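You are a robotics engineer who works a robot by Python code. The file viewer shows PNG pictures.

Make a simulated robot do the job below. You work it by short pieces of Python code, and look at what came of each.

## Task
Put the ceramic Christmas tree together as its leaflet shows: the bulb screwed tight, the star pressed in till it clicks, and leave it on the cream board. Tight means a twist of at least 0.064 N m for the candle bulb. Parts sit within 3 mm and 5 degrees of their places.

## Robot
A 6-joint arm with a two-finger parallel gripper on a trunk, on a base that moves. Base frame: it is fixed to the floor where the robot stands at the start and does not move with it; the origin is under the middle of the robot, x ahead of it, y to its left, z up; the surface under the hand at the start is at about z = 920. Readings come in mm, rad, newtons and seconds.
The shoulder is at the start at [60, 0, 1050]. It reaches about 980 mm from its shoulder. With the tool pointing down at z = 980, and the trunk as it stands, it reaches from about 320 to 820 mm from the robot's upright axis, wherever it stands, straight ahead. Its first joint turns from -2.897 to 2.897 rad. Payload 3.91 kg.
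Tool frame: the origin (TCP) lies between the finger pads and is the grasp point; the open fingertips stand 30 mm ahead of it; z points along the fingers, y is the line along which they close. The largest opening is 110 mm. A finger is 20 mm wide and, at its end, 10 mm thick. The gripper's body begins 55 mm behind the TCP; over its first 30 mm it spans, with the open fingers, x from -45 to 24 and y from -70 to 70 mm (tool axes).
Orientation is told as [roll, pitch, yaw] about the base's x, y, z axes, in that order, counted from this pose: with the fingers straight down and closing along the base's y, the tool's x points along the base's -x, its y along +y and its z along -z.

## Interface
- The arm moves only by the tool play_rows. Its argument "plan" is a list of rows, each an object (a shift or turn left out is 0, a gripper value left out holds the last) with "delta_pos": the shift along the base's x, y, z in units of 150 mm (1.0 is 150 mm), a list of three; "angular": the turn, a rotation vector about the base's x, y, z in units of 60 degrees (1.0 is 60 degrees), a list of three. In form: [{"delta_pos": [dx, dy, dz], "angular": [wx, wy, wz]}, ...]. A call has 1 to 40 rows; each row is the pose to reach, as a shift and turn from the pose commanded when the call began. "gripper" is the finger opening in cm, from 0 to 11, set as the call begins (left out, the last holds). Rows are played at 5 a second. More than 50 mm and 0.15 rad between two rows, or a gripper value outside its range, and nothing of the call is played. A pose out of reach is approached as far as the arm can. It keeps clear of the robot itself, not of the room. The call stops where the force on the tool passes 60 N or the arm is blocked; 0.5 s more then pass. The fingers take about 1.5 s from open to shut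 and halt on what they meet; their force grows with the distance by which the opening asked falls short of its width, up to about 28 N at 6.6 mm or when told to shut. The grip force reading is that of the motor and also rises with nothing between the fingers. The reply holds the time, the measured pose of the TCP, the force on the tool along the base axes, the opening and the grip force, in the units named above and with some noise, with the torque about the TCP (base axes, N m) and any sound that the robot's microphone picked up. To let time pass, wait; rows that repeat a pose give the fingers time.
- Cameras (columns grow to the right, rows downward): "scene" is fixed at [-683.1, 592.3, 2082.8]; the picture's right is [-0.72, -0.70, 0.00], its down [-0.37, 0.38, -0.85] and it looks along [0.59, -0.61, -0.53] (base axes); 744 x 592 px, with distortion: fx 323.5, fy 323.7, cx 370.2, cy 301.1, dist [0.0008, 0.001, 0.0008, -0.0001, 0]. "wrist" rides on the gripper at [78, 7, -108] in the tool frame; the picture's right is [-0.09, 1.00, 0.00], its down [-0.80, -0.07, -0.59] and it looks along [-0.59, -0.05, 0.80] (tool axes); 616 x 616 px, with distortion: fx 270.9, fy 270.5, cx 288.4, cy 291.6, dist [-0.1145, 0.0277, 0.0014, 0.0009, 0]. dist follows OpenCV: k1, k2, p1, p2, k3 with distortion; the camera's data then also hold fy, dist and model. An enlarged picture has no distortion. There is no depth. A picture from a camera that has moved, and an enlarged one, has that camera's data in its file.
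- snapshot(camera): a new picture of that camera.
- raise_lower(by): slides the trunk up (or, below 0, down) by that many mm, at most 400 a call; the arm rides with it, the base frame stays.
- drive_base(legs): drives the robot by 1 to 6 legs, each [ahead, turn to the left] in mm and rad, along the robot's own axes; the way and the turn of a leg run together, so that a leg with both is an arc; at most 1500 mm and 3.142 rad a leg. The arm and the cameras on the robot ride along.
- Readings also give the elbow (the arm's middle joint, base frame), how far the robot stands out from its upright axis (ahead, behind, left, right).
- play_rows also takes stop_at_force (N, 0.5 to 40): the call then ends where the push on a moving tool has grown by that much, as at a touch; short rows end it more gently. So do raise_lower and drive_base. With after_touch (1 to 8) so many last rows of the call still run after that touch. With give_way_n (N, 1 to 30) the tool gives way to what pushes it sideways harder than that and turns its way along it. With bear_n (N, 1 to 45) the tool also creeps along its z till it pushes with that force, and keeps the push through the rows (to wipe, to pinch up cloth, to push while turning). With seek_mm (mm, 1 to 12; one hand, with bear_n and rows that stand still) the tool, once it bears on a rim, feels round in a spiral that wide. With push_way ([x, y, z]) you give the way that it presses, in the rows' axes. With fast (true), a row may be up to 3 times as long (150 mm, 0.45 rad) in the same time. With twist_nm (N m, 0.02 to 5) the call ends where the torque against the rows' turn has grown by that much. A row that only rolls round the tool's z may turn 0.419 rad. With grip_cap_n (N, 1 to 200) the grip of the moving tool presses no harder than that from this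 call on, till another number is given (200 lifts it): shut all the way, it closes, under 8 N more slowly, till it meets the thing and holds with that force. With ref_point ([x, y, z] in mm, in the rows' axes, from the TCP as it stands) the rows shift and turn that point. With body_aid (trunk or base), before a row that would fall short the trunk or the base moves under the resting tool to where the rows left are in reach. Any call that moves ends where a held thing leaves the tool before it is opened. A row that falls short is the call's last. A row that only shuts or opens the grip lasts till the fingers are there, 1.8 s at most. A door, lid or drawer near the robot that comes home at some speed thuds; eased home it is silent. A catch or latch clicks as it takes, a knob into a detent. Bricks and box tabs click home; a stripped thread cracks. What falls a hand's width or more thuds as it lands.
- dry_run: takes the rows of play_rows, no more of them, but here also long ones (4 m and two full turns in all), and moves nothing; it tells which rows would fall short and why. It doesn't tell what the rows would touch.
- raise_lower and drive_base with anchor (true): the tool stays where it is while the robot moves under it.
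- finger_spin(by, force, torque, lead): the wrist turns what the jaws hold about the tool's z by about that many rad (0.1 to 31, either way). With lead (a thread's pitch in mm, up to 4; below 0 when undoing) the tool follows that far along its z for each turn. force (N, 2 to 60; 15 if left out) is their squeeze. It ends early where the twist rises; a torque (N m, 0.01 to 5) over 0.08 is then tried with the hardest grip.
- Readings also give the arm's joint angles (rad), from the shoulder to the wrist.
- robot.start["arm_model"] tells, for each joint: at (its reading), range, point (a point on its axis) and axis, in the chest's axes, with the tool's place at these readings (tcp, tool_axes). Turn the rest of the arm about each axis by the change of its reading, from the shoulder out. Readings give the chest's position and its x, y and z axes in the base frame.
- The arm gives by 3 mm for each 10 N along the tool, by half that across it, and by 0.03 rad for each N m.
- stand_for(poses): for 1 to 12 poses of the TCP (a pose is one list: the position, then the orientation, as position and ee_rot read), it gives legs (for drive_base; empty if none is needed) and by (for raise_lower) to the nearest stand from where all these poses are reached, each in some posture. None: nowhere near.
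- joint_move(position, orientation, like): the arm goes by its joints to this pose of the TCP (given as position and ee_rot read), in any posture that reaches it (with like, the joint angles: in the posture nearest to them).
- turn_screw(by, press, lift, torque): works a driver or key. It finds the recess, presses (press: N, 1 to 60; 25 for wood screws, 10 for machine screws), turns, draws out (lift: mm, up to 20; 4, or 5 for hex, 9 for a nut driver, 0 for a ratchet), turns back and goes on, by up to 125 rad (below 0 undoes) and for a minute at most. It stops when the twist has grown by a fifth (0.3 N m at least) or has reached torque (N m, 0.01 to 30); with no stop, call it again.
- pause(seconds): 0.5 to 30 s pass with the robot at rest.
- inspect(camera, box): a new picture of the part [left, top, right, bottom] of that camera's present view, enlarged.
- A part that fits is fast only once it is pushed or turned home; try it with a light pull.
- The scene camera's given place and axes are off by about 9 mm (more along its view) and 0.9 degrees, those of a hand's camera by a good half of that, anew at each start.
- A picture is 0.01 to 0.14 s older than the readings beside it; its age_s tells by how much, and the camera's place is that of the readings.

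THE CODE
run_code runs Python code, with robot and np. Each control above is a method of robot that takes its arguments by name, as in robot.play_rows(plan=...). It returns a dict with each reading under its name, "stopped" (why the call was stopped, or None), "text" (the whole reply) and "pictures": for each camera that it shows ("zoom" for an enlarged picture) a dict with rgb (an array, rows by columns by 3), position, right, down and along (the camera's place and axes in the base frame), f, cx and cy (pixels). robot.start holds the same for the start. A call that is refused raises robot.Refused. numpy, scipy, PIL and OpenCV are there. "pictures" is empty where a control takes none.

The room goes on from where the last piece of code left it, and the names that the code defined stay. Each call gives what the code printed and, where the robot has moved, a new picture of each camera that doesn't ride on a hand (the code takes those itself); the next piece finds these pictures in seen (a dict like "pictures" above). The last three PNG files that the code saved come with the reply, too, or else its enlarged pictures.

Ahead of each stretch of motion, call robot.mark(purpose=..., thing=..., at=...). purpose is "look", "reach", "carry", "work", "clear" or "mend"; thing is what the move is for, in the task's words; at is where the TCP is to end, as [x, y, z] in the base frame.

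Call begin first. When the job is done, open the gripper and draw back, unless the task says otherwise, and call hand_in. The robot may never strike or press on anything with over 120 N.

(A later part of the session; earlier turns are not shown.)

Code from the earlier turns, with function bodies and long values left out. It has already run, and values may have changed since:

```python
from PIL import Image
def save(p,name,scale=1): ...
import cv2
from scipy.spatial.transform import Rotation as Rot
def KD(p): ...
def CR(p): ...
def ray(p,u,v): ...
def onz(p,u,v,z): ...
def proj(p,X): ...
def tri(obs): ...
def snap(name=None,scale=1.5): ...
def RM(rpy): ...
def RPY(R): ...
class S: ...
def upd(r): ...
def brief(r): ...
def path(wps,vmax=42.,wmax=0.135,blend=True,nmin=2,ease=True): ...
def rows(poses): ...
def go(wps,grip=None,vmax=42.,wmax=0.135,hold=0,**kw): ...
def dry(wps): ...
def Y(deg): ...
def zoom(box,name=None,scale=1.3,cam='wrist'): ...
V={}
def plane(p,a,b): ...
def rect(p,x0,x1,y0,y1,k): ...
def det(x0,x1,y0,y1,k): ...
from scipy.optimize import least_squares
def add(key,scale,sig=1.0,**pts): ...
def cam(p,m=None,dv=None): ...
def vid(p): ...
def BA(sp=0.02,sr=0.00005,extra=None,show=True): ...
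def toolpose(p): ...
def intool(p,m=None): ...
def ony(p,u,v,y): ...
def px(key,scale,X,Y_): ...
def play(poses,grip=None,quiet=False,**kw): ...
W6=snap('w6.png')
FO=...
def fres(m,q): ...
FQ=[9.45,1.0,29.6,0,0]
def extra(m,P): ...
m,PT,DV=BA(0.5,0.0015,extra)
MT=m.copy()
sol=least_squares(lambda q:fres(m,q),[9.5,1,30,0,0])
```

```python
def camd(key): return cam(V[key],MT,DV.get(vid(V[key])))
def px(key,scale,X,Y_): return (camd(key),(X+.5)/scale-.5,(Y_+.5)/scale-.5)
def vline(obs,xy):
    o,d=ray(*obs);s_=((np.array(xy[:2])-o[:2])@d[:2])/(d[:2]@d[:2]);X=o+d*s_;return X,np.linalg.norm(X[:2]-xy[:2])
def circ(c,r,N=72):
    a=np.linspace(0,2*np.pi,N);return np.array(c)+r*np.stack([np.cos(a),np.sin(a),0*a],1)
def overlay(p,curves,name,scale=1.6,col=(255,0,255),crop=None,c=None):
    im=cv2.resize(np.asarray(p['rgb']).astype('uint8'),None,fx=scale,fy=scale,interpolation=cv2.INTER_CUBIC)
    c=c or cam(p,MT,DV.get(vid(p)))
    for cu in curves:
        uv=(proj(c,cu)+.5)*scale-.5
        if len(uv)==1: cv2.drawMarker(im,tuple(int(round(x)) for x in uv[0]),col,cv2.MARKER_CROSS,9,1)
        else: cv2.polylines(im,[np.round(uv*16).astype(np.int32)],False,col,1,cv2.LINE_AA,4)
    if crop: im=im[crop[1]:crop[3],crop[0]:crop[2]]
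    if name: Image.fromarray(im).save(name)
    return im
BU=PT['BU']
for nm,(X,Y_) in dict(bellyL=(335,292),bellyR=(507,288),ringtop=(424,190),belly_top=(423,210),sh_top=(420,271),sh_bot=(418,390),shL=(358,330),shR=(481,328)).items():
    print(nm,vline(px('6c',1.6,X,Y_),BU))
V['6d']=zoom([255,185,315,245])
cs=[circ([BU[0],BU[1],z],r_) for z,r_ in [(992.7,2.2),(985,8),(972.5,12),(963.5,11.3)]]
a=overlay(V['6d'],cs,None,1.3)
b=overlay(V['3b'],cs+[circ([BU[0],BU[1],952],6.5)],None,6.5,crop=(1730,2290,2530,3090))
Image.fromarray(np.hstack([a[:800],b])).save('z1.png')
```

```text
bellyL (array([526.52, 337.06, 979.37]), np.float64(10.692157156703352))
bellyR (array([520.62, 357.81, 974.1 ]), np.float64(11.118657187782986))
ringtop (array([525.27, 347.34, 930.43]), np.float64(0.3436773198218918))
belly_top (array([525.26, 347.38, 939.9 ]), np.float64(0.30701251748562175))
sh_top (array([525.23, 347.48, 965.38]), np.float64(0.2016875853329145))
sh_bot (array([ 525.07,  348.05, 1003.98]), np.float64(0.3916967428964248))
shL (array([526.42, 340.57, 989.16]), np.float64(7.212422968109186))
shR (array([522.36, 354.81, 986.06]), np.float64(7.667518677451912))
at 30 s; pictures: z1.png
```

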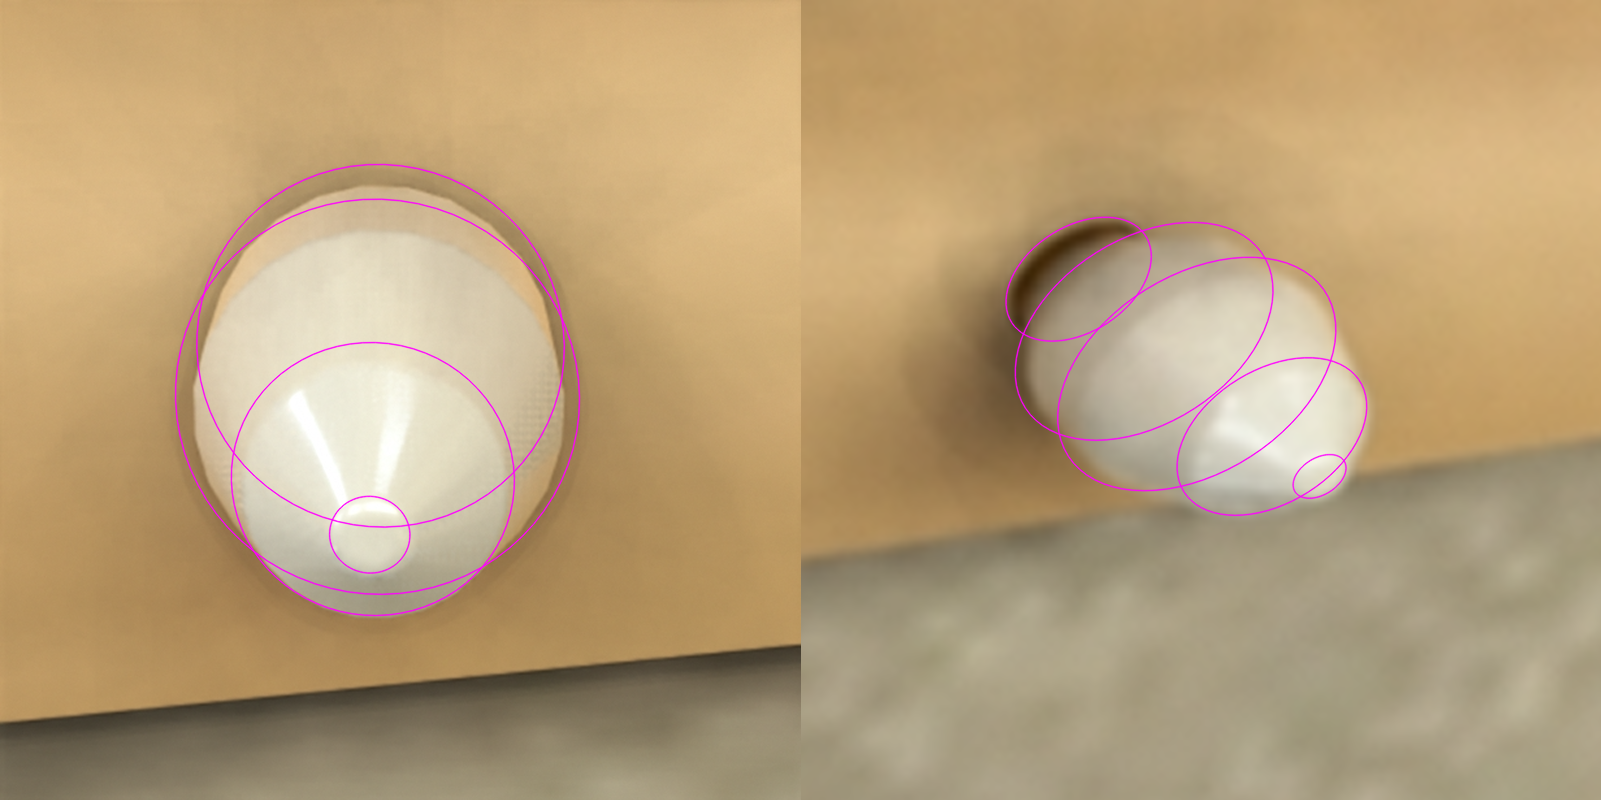

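```python
def sync(p=None):
    p=p or snap()
    S.cp,S.cR=toolpose(p);print('tool',S.cp,RPY(S.cR)*1000);return p
sync(W6)
r=go([([525.0,347.7,989],Y(25))],grip=36,vmax=25,hold=1)
W7=snap();print(toolpose(W7)[0],RPY(toolpose(W7)[1])*1000)
V['7']=zoom([225,215,345,335],'z1.png',1.6)
```

```text
tool [ 525.68  350.   1065.84] [ -1.27   2.55 431.16]
time:31.7 | position:[523.4, 346.9, 990.4] | ee_rot:[-0.002, 0.002, 0.44] | wrist_force:[-0.6, 0.0, 0.2] | torque:[0.01, 0.05, 0.04] | width:36.3 | grip_force:0.0 | joint angles: [-0.492, 0.778, 0.0, 1.621, 0.0, 0.745, 0.407] ; joints allow a turn about the tool's z of: [2.618, -3.316]
[524.97 346.36 989.87] [ -0.94   3.41 438.89]
at 32 s; pictures: scene, z1.png
```

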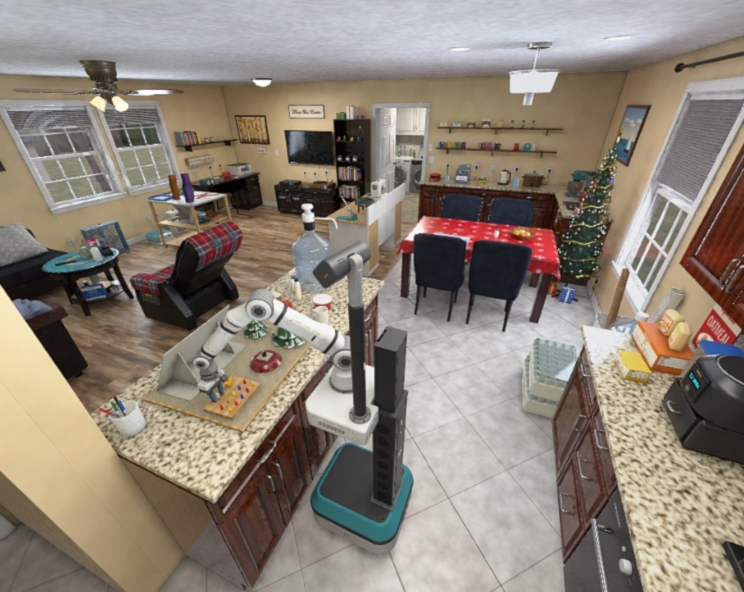

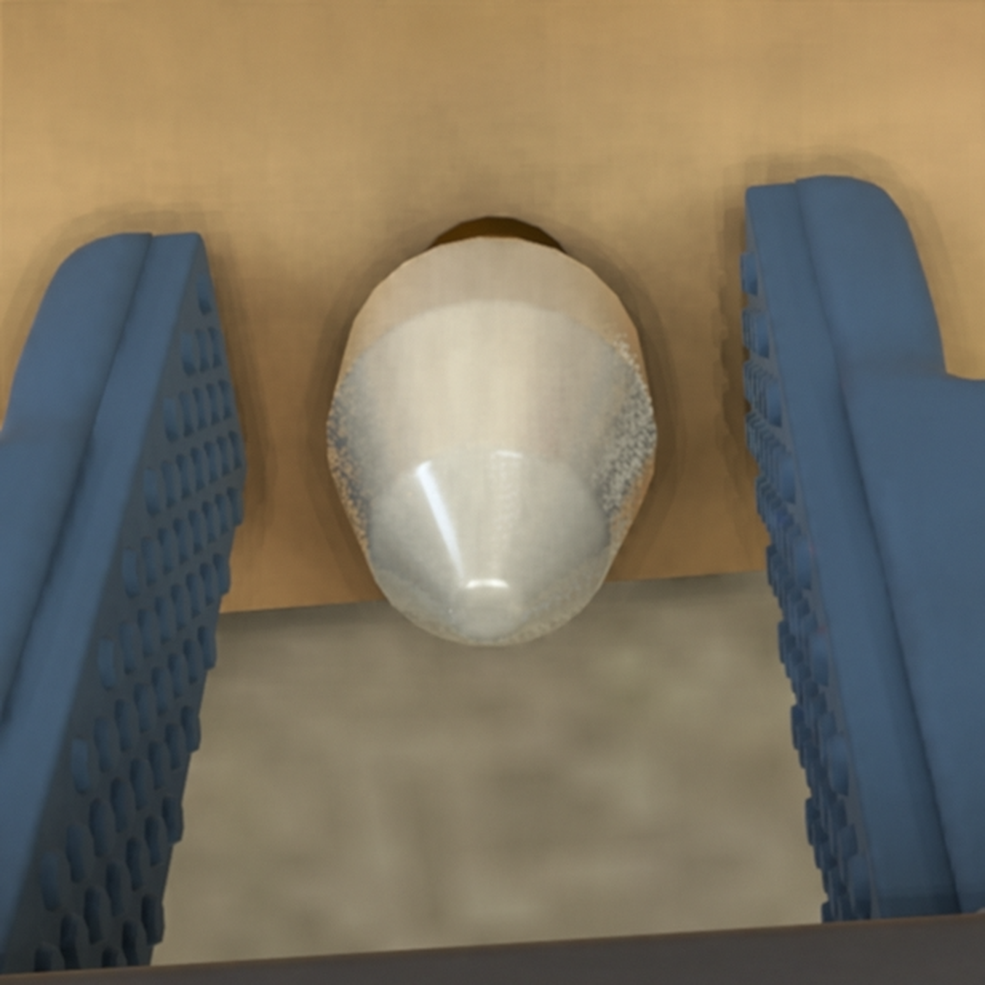

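```python
def uvs(scale,X,Y_): return (X+.5)/scale-.5,(Y_+.5)/scale-.5
def fitcirc(c,pts,scale,z=None,r=None,init=None):
    """fit a circle in a plane z=const (frame of camera c) to picture points; z or r known"""
    def f(q):
        zz=z if z is not None else q[2]; rr=r if r is not None else q[-1]
        P=np.array([onz(c,*uvs(scale,*p),zz) for p in pts]);return np.hypot(P[:,0]-q[0],P[:,1]-q[1])-rr
    s_=least_squares(f,init);return s_.x,np.abs(s_.fun).max()
ct=intool(V['7'])
for z in (13.5,15,16.5): print(z,fitcirc(ct,[(327,440),(345,372),(400,322),(485,298),(570,314),(630,357),(657,435)],1.6,z=z,init=[0,0,11]))
for z in (-5,-4,-3):print(onz(ct,*uvs(1.6,487,606),z))
print(tri([(cam(V['7']),*uvs(1.6,487,606)),px('6c',1.6,416,351)]))
cs=[circ([525.0,347.7,z],r_) for z,r_ in [(993.5,2.2),(985.5,7.6),(974.5,11),(964.5,10.3),(952,6.5)]]
overlay(V['7'],cs,'z1.png');
```

```text
13.5 (array([ 0.4 ,  0.79, 10.82]), np.float64(0.14628516694300764))
15 (array([-0.51,  0.68, 10.95]), np.float64(0.1480740470697608))
16.5 (array([-1.41,  0.57, 11.08]), np.float64(0.14986293251231864))
[ 0.74  0.73 -5.  ]
[ 0.03  0.65 -4.  ]
[-0.68  0.56 -3.  ]
(array([525.15, 347.33, 993.03]), array([0.23, 0.23]))
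at 32 s; pictures: z1.png
```

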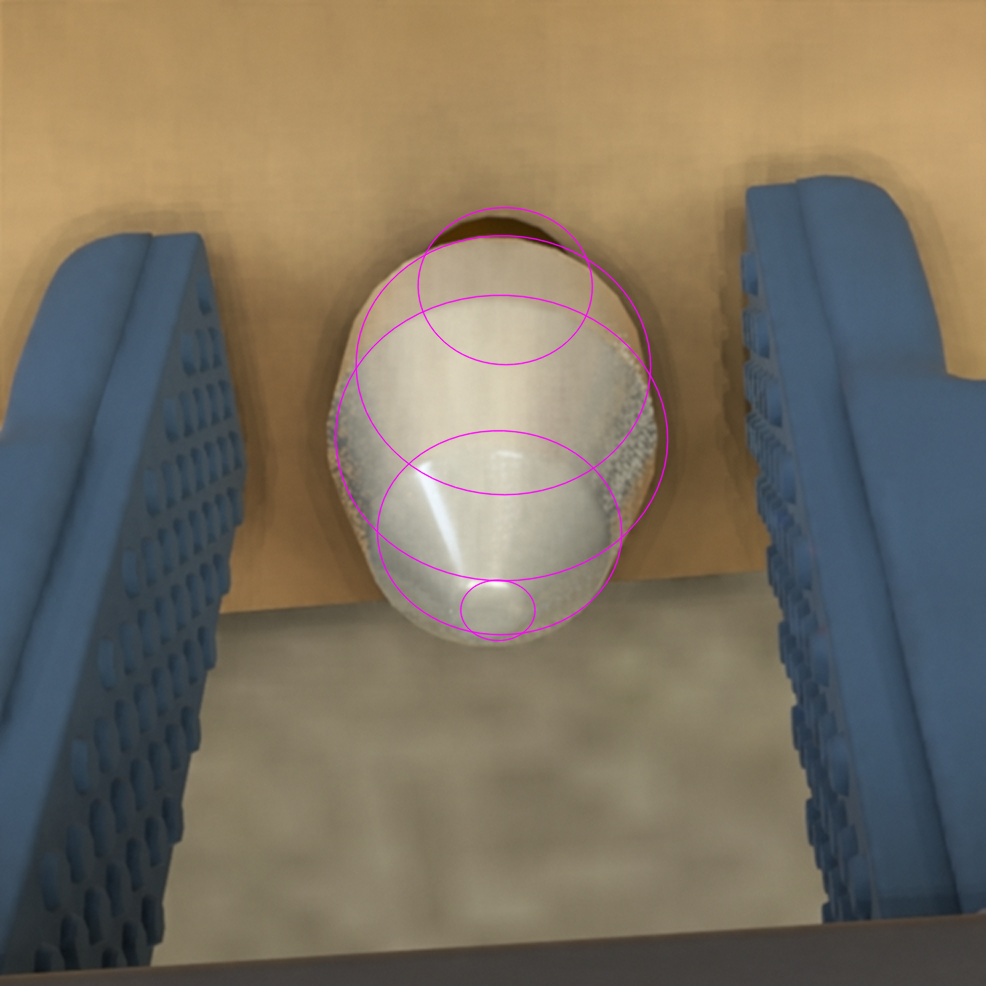

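```python
r=play([(S.cp+np.array([0,0.5,0]),S.cR)],grip=0,grip_cap_n=14)
g=snap();V['8']=zoom([225,215,345,335])
if 17<r['width']<24:
    robot.mark(purpose='carry',thing='candle bulb',at=[609.6,60.1,1040])
    p0=S.cp.copy()
    r=go([(p0+[0,0,35],S.cR),(p0+[3,-10,108],S.cR),([606,72,1097],Y(25)),([609.6,60.1,1064],Y(25))],vmax=36,hold=1)
    W9=snap('w9.png');print(toolpose(W9)[0],RPY(toolpose(W9)[1])*1000)
    V['9']=zoom([215,180,355,320],'z1.png',1.6)
```

```text
time:33.0 | position:[524.3, 345.7, 991.5] | ee_rot:[0.002, -0.005, 0.44] | wrist_force:[0.5, 0.2, 0.4] | torque:[0.01, -0.03, 0.0] | width:20.6 | grip_force:13.4 | joint angles: [-0.492, 0.773, 0.0, 1.628, 0.0, 0.737, 0.408] ; joints allow a turn about the tool's z of: [2.618, -3.316]
time:36.2 | position:[609.6, 58.6, 1066.9] | ee_rot:[0.002, -0.005, 0.44] | wrist_force:[-1.3, -0.3, -0.3] | torque:[0.02, 0.03, 0.06] | width:20.5 | grip_force:13.1 | joint angles: [0.045, 0.483, 0.0, 1.923, 0.002, 0.731, -0.133] ; joints allow a turn about the tool's z of: [3.142, -2.793]
[ 609.2    58.96 1067.05] [  0.62  -2.9  439.62]
at 36 s; pictures: scene, w9.png, z1.png
```

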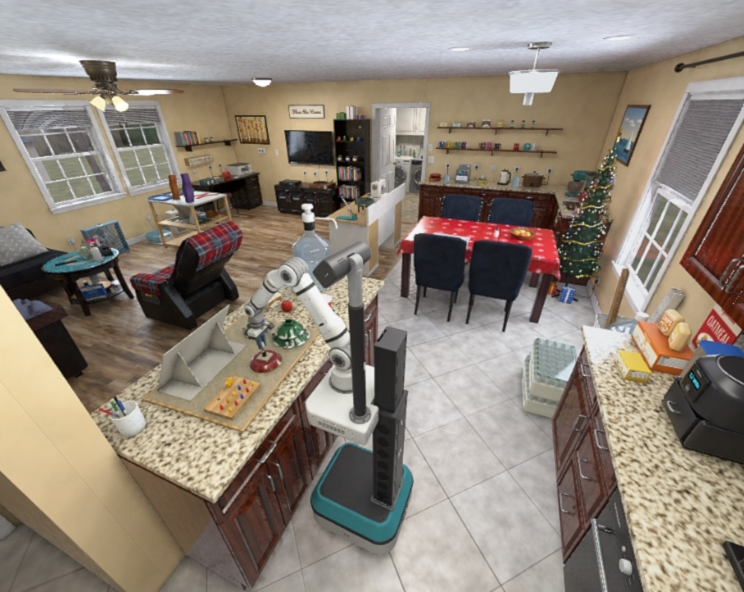

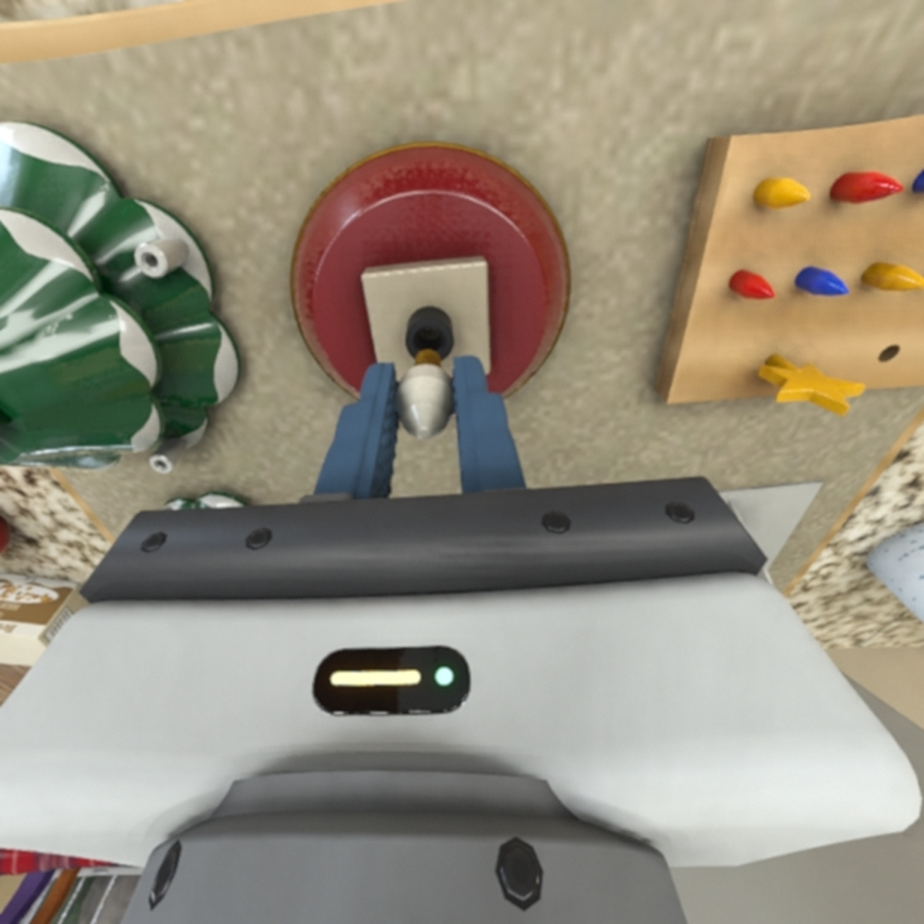

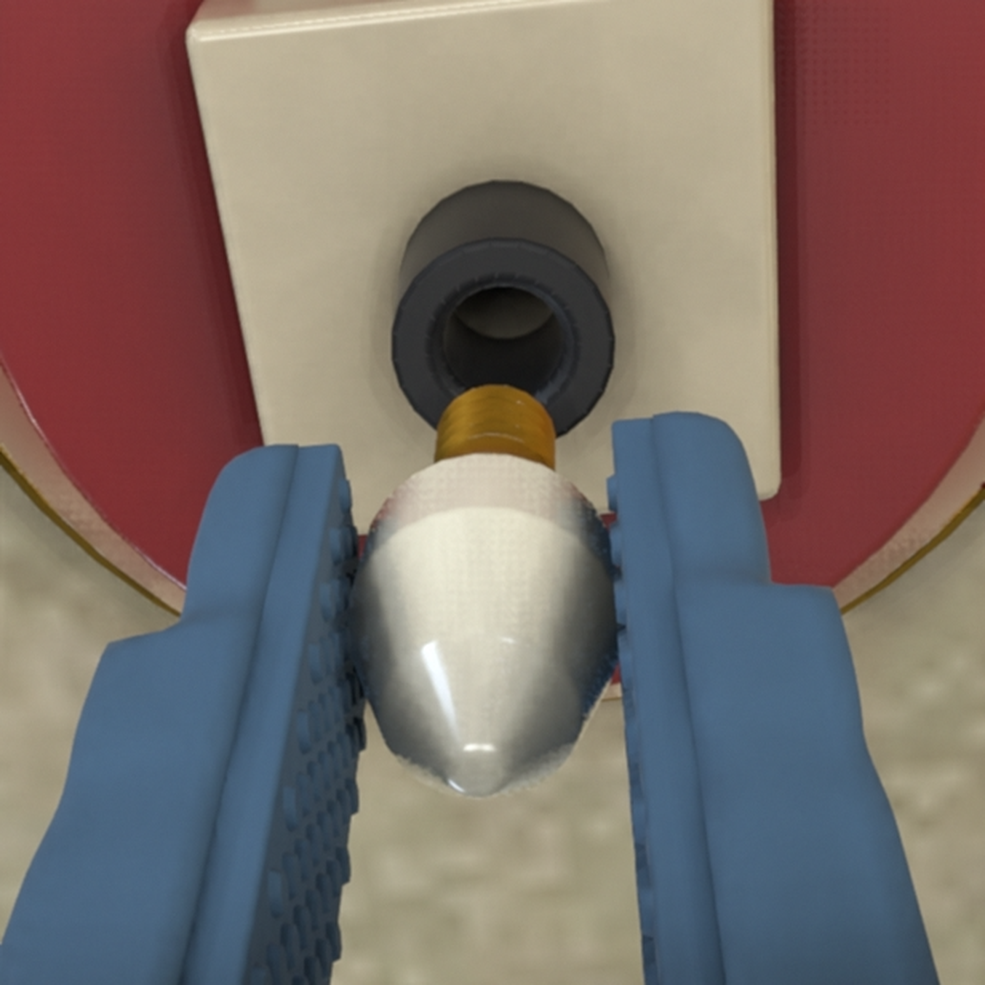

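```python
V['9a']=zoom([250,195,322,267]);V['9b']=zoom([225,155,345,275],'z2.png',1.6);V['9c']=zoom([0,100,200,330],'z3.png',1.6)
c=cam(V['9']);ct=intool(V['9'])
sk=[(392,345),(400,305),(440,257),(500,239),(560,254),(600,295),(614,345),(600,400),(410,402)]
for z in (993,994.4,996): print(z,fitcirc(c,sk,1.6,z=z,init=[609,60,11]))
print(tri([(c,*uvs(1.6,503,343)),px('4b',1.6,491,612)]))
for z in (12,13.5,15,16.5): print(z,fitcirc(ct,[(352,615),(375,560),(430,518),(490,506),(560,520),(600,555),(620,620)],1.6,z=z,init=[0,0,11]))
for z in (48,50,52,54):print('thread',z,fitcirc(ct,[(437,425),(452,399),(495,384),(535,397),(553,425)],1.6,z=z,init=[0,0,5]))
tp,tR=toolpose(V['9'])
cs=[circ([609.6,60.1,994.4],r_) for r_ in (10.5,6.8)]+[circ([0,0,z],r_)@tR.T+tp for z,r_ in [(-3,2.2),(15.5,11),(25.5,10.3),(37,5),(50,5)]]
overlay(V['9a'],cs,'z1.png');
```

```text
993 (array([610.84,  60.62,  11.63]), np.float64(0.12404340714711992))
994.4 (array([610.27,  60.43,  11.54]), np.float64(0.12309446775427801))
996 (array([609.63,  60.22,  11.44]), np.float64(0.12200996678161147))
(array([609.54,  60.19, 994.7 ]), array([0.04, 0.04]))
12 (array([ 1.95,  0.59, 10.2 ]), np.float64(0.24197161953004453))
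13.5 (array([ 1.05,  0.47, 10.33]), np.float64(0.24496722857760567))
15 (array([ 0.15,  0.36, 10.45]), np.float64(0.24796289786669945))
16.5 (array([-0.75,  0.25, 10.58]), np.float64(0.2509585431011203))
thread 48 (array([0.17, 0.46, 5.54]), np.float64(0.06266948683800866))
thread 50 (array([-0.78,  0.34,  5.61]), np.float64(0.0634670051331172))
thread 52 (array([-1.73,  0.22,  5.69]), np.float64(0.0642645494150802))
thread 54 (array([-2.68,  0.1 ,  5.76]), np.float64(0.06506203615888495))
at 36 s; pictures: z2.png, z3.png, z1.png
```

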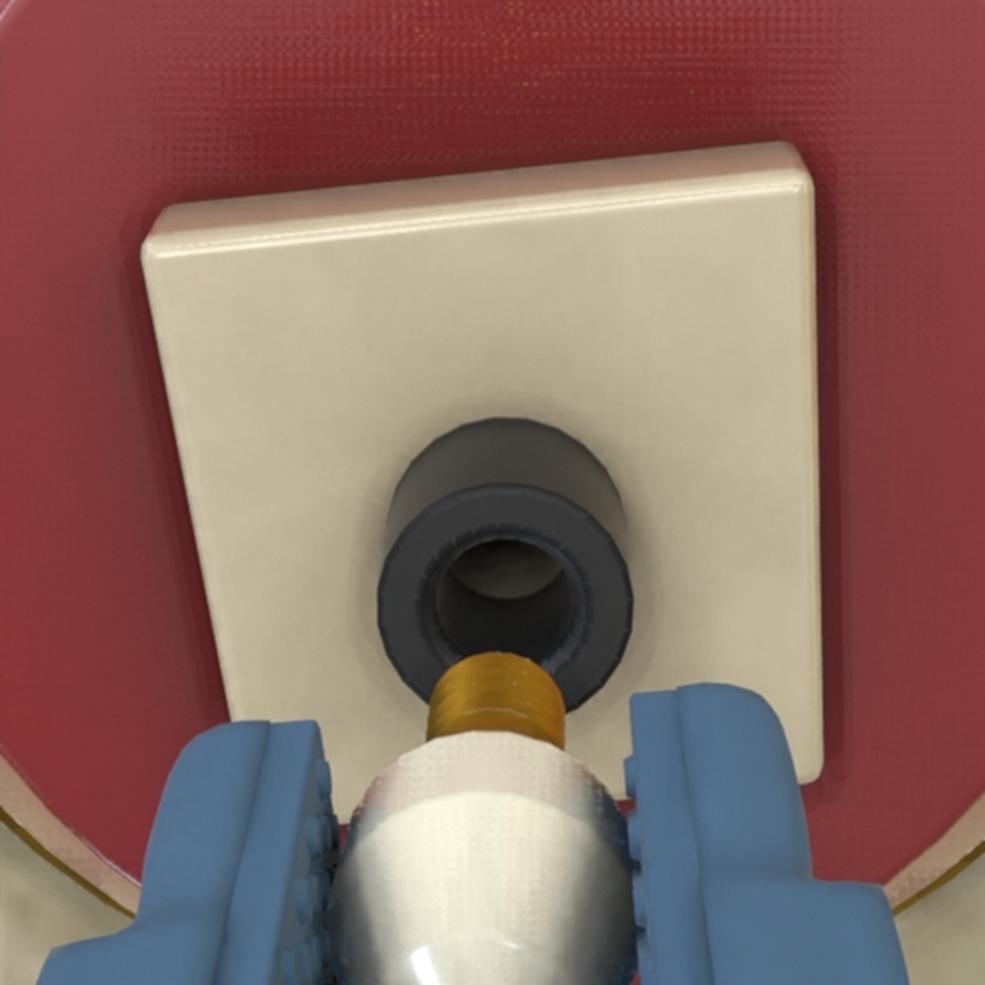

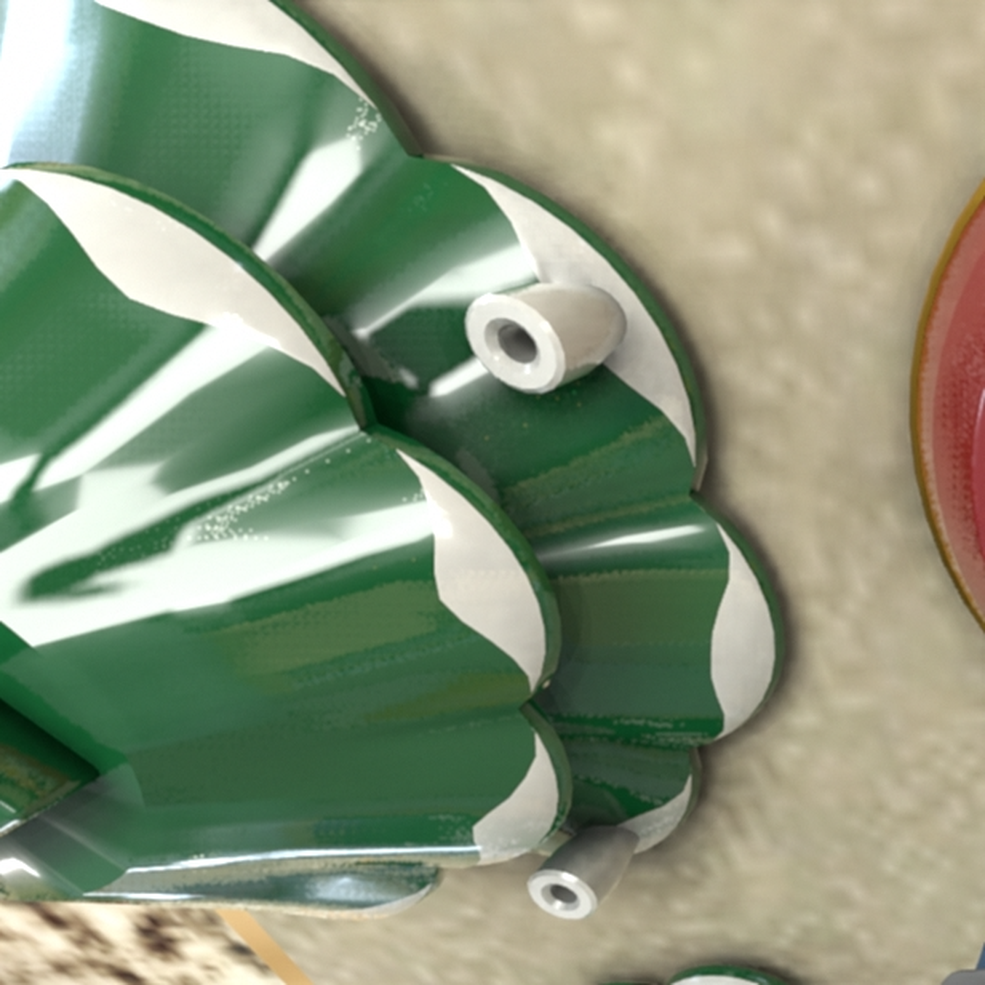

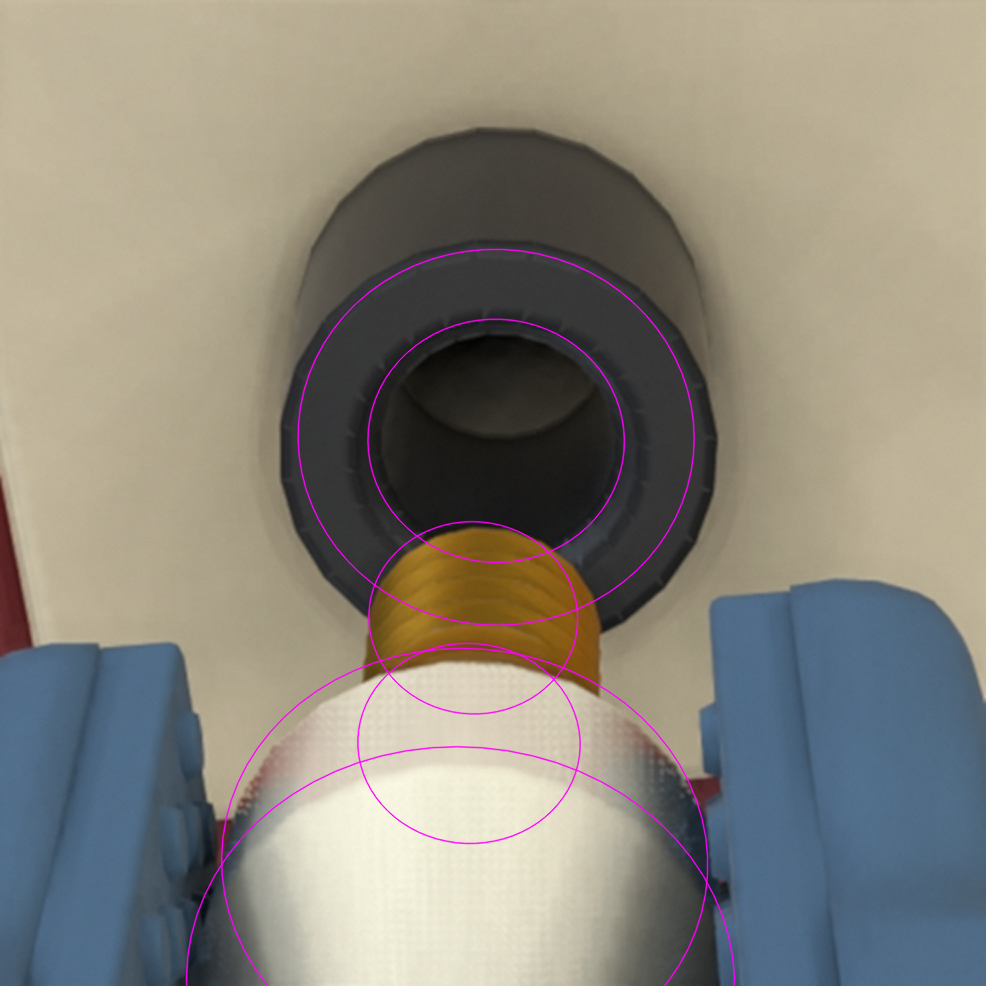

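```python
sync(W9)
def line(p1,R1=None,step=3.):
    p1=np.array(p1,float);R1=S.cR if R1 is None else R1
    N=max(2,int(np.ceil(np.linalg.norm(p1-S.cp)/step)));rv=Rot.from_matrix(R1@S.cR.T).as_rotvec()
    return [(S.cp+(p1-S.cp)*(k+1)/N,Rot.from_rotvec(rv*(k+1)/N).as_matrix()@S.cR) for k in range(N)]
ps=line([609.8,59.85,1052],Y(25),5)
ps+=[(np.array([609.8,59.85,z]),Y(25)) for z in np.arange(1050,1033,-1.5)]
r=play(ps,stop_at_force=3)
W10=snap();print(toolpose(W10)[0],RPY(toolpose(W10)[1])*1000)
V['10']=zoom([235,205,335,305],'z1.png',1.6)
V['s10']=zoom([245,330,285,375],'z2.png',1.2,'scene')
```

```text
tool [ 609.2    58.96 1067.05] [  0.62  -2.9  439.62]
time:38.9 | position:[609.0, 60.6, 1042.5] | ee_rot:[0.001, -0.003, 0.44] | wrist_force:[-0.5, -0.5, 0.2] | torque:[-0.03, 0.0, 0.0] | width:20.5 | grip_force:13.8 | joint angles: [0.042, 0.525, 0.0, 1.936, 0.0, 0.677, -0.127] ; joints allow a turn about the tool's z of: [3.142, -2.793] ; stopped in row 11: the force on the tool changed by as much as was asked; the commanded pose now lies on the row's line, as far along as the tool got
[ 608.94   59.92 1041.6 ] [ -1.93  -1.95 438.98]
at 39 s; pictures: scene, z1.png, z2.png
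```

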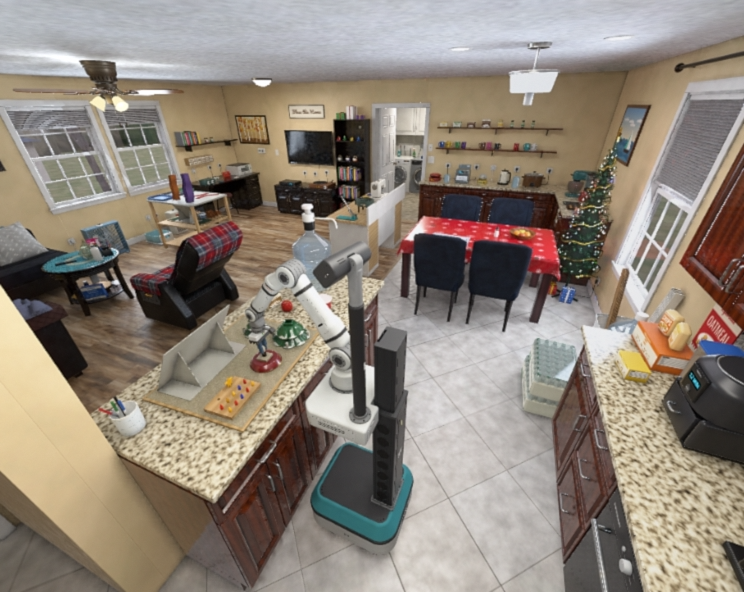

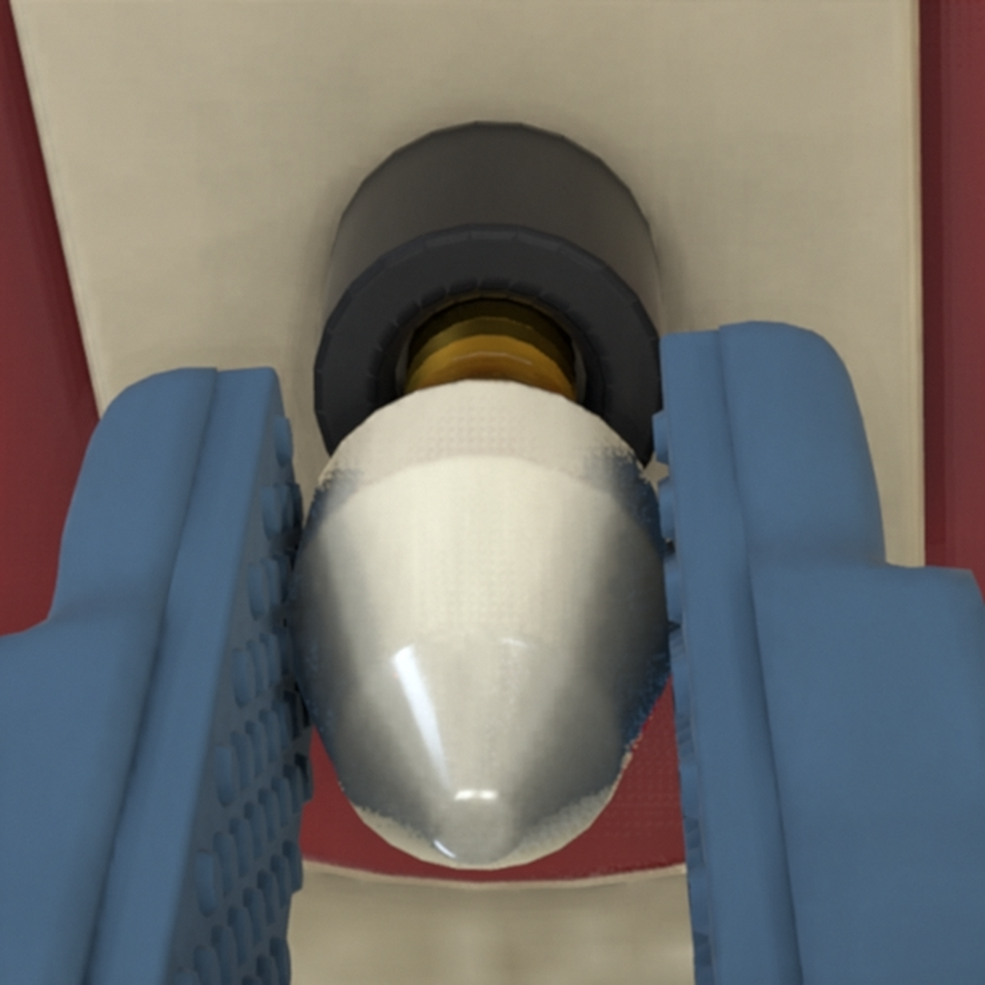

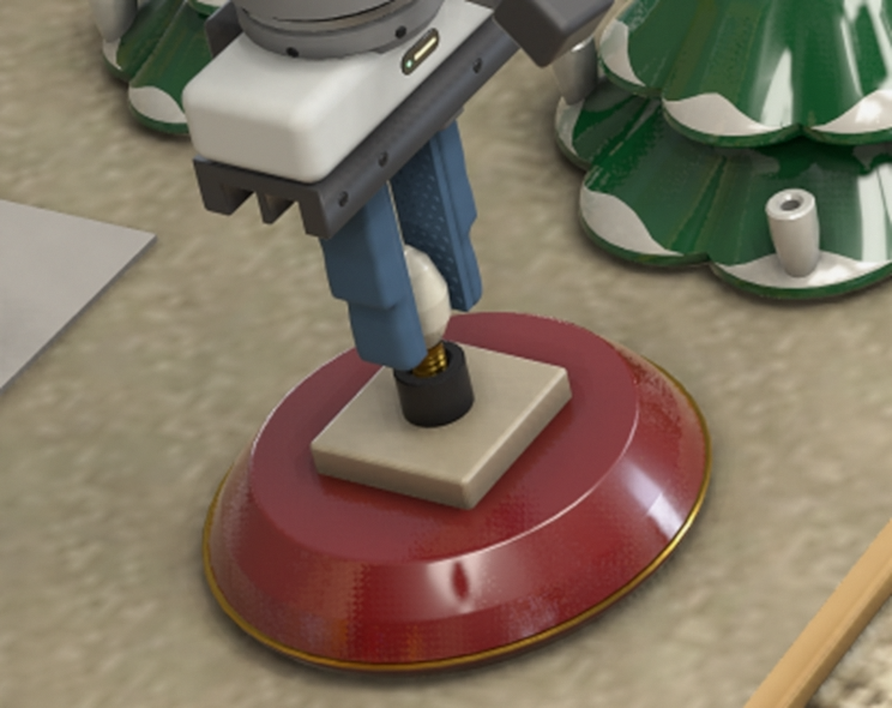

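```python
robot.mark(purpose='work',thing='candle bulb',at=[609.6,60.0,1033])
sync(W10)
ps=[(S.cp+np.array([0.5,0,0])*min(1,(k+1)/3),Rot.from_rotvec([0,0,-a]).as_matrix()@S.cR) for k,a in enumerate([0,0,0.1,0.3,0.6,0.9,1.2,1.5,1.8,2.1,2.4,2.65,2.8])]
r=play(ps,bear_n=4,twist_nm=0.15)
W11=snap('w.png');print(toolpose(W11)[0],RPY(toolpose(W11)[1])*1000)
V['11']=zoom([235,205,335,305],'z1.png',1.6)
V['11a']=zoom([200,150,380,330]);V['11b']=zoom([380,100,616,330]);V['11c']=zoom([0,100,230,330])
```

```text
tool [ 608.94   59.92 1041.6 ] [ -1.93  -1.95 438.98]
time:41.9 | position:[609.3, 62.0, 1040.8] | ee_rot:[0.004, 0.006, -2.363] | wrist_force:[1.2, 1.7, 6.0] | torque:[0.02, 0.02, 0.0] | width:20.5 | grip_force:13.3 | joint angles: [0.042, 0.529, 0.0, 1.936, 0.0, 0.67, 2.677] ; joints allow a turn about the tool's z of: [0.349, -5.585]
[ 608.6    61.07 1040.94] [    3.7      5.98 -2363.09]
at 42 s; pictures: scene, w.png, z1.png
```

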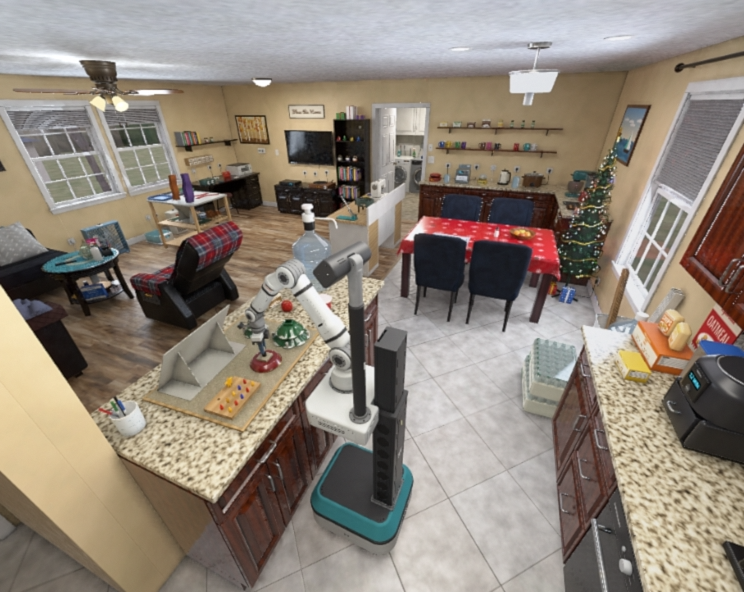

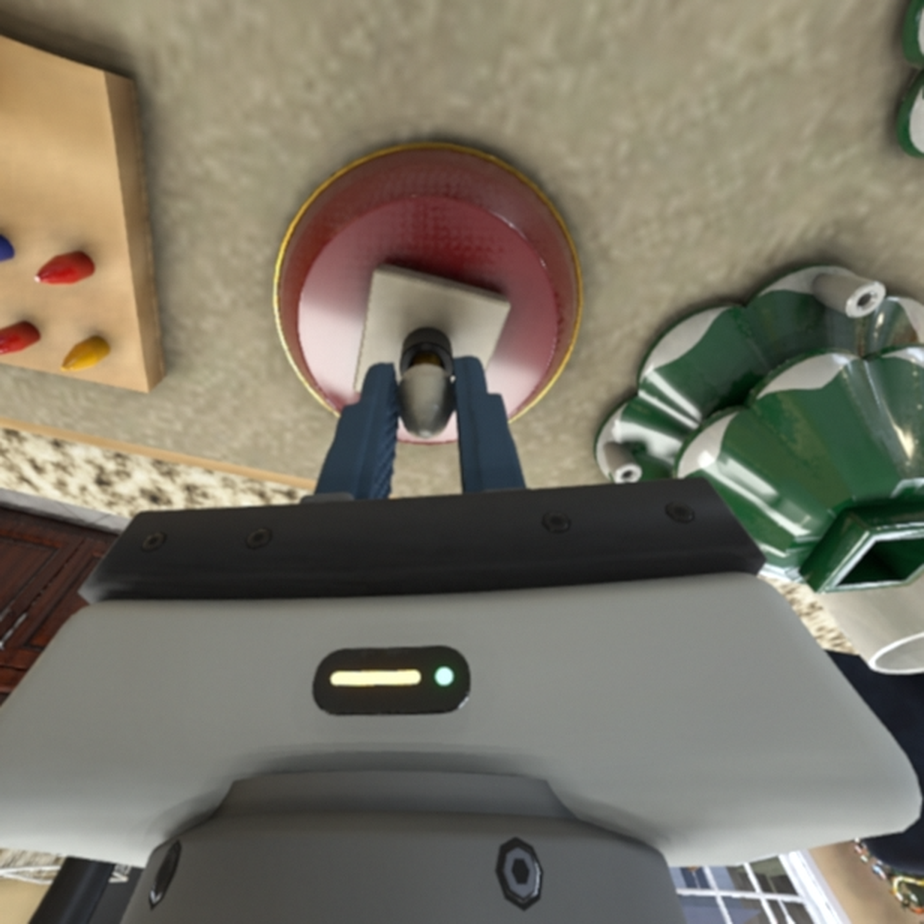

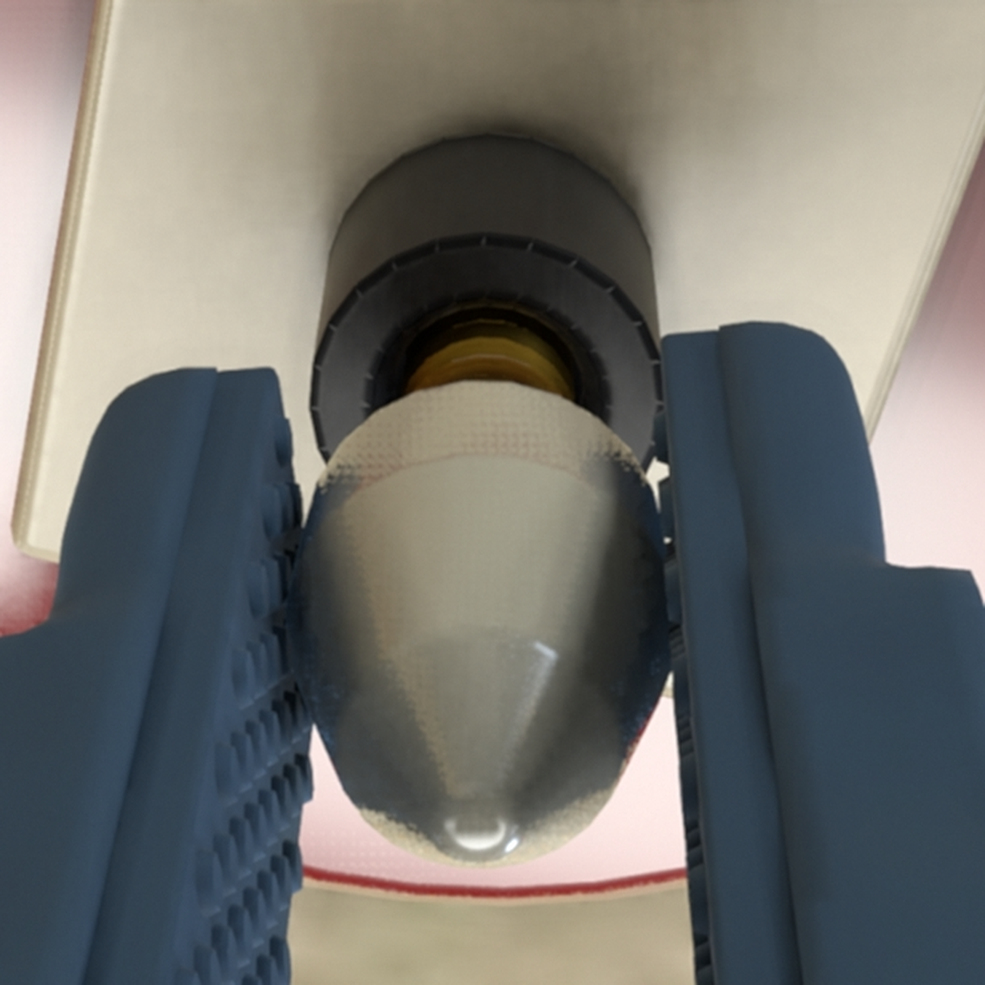

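```python
r=robot.finger_spin(by=31,force=14,torque=0.08,lead=2.5);upd(r);print(r['text'])
W12=snap('w.png');print(toolpose(W12)[0],RPY(toolpose(W12)[1])*1000)
V['12']=zoom([215,185,355,325],'z1.png',1.6)
V['s12']=zoom([245,330,285,375],'z2.png',1.2,'scene')
```

```text
time: 108.8
position: [610.3, 60.6, 1034.2]
ee_rot: [-0.014, -0.005, 0.538]
wrist_force: [0.0, -0.1, -0.4]
mean force: [-0.27, -0.02, 0.0]
torque: [0.04, -0.01, -0.03]
width: 32.4
grip_force: 0.0
joint angles: [0.037, 0.539, 0.0, 1.939, -0.019, 0.654, -0.204]
elbow: [364.0, -17.6, 1508.9]
trunk travel left (down, up): [-609.0, 1.0]
robot x, y, heading: [77.8, -113.0, 0.355]
stands out: [603.0, 260.0, 263.0, 263.0]
chest position: [80.2, -114.2, 1183.9]
chest axes: [[0.9379, 0.3468, -0.0002], [-0.3468, 0.9379, 0.0], [0.0001, 0.0001, 1.0]]
stops so far: 1
fingers rolled: 15.778
strokes: 8
stopped: the twist at the wrist rose to the torque asked for
[ 608.96   61.8  1034.32] [-12.34  -5.05 538.45]
at 109 s; pictures: scene, w.png, z1.png, z2.png
```

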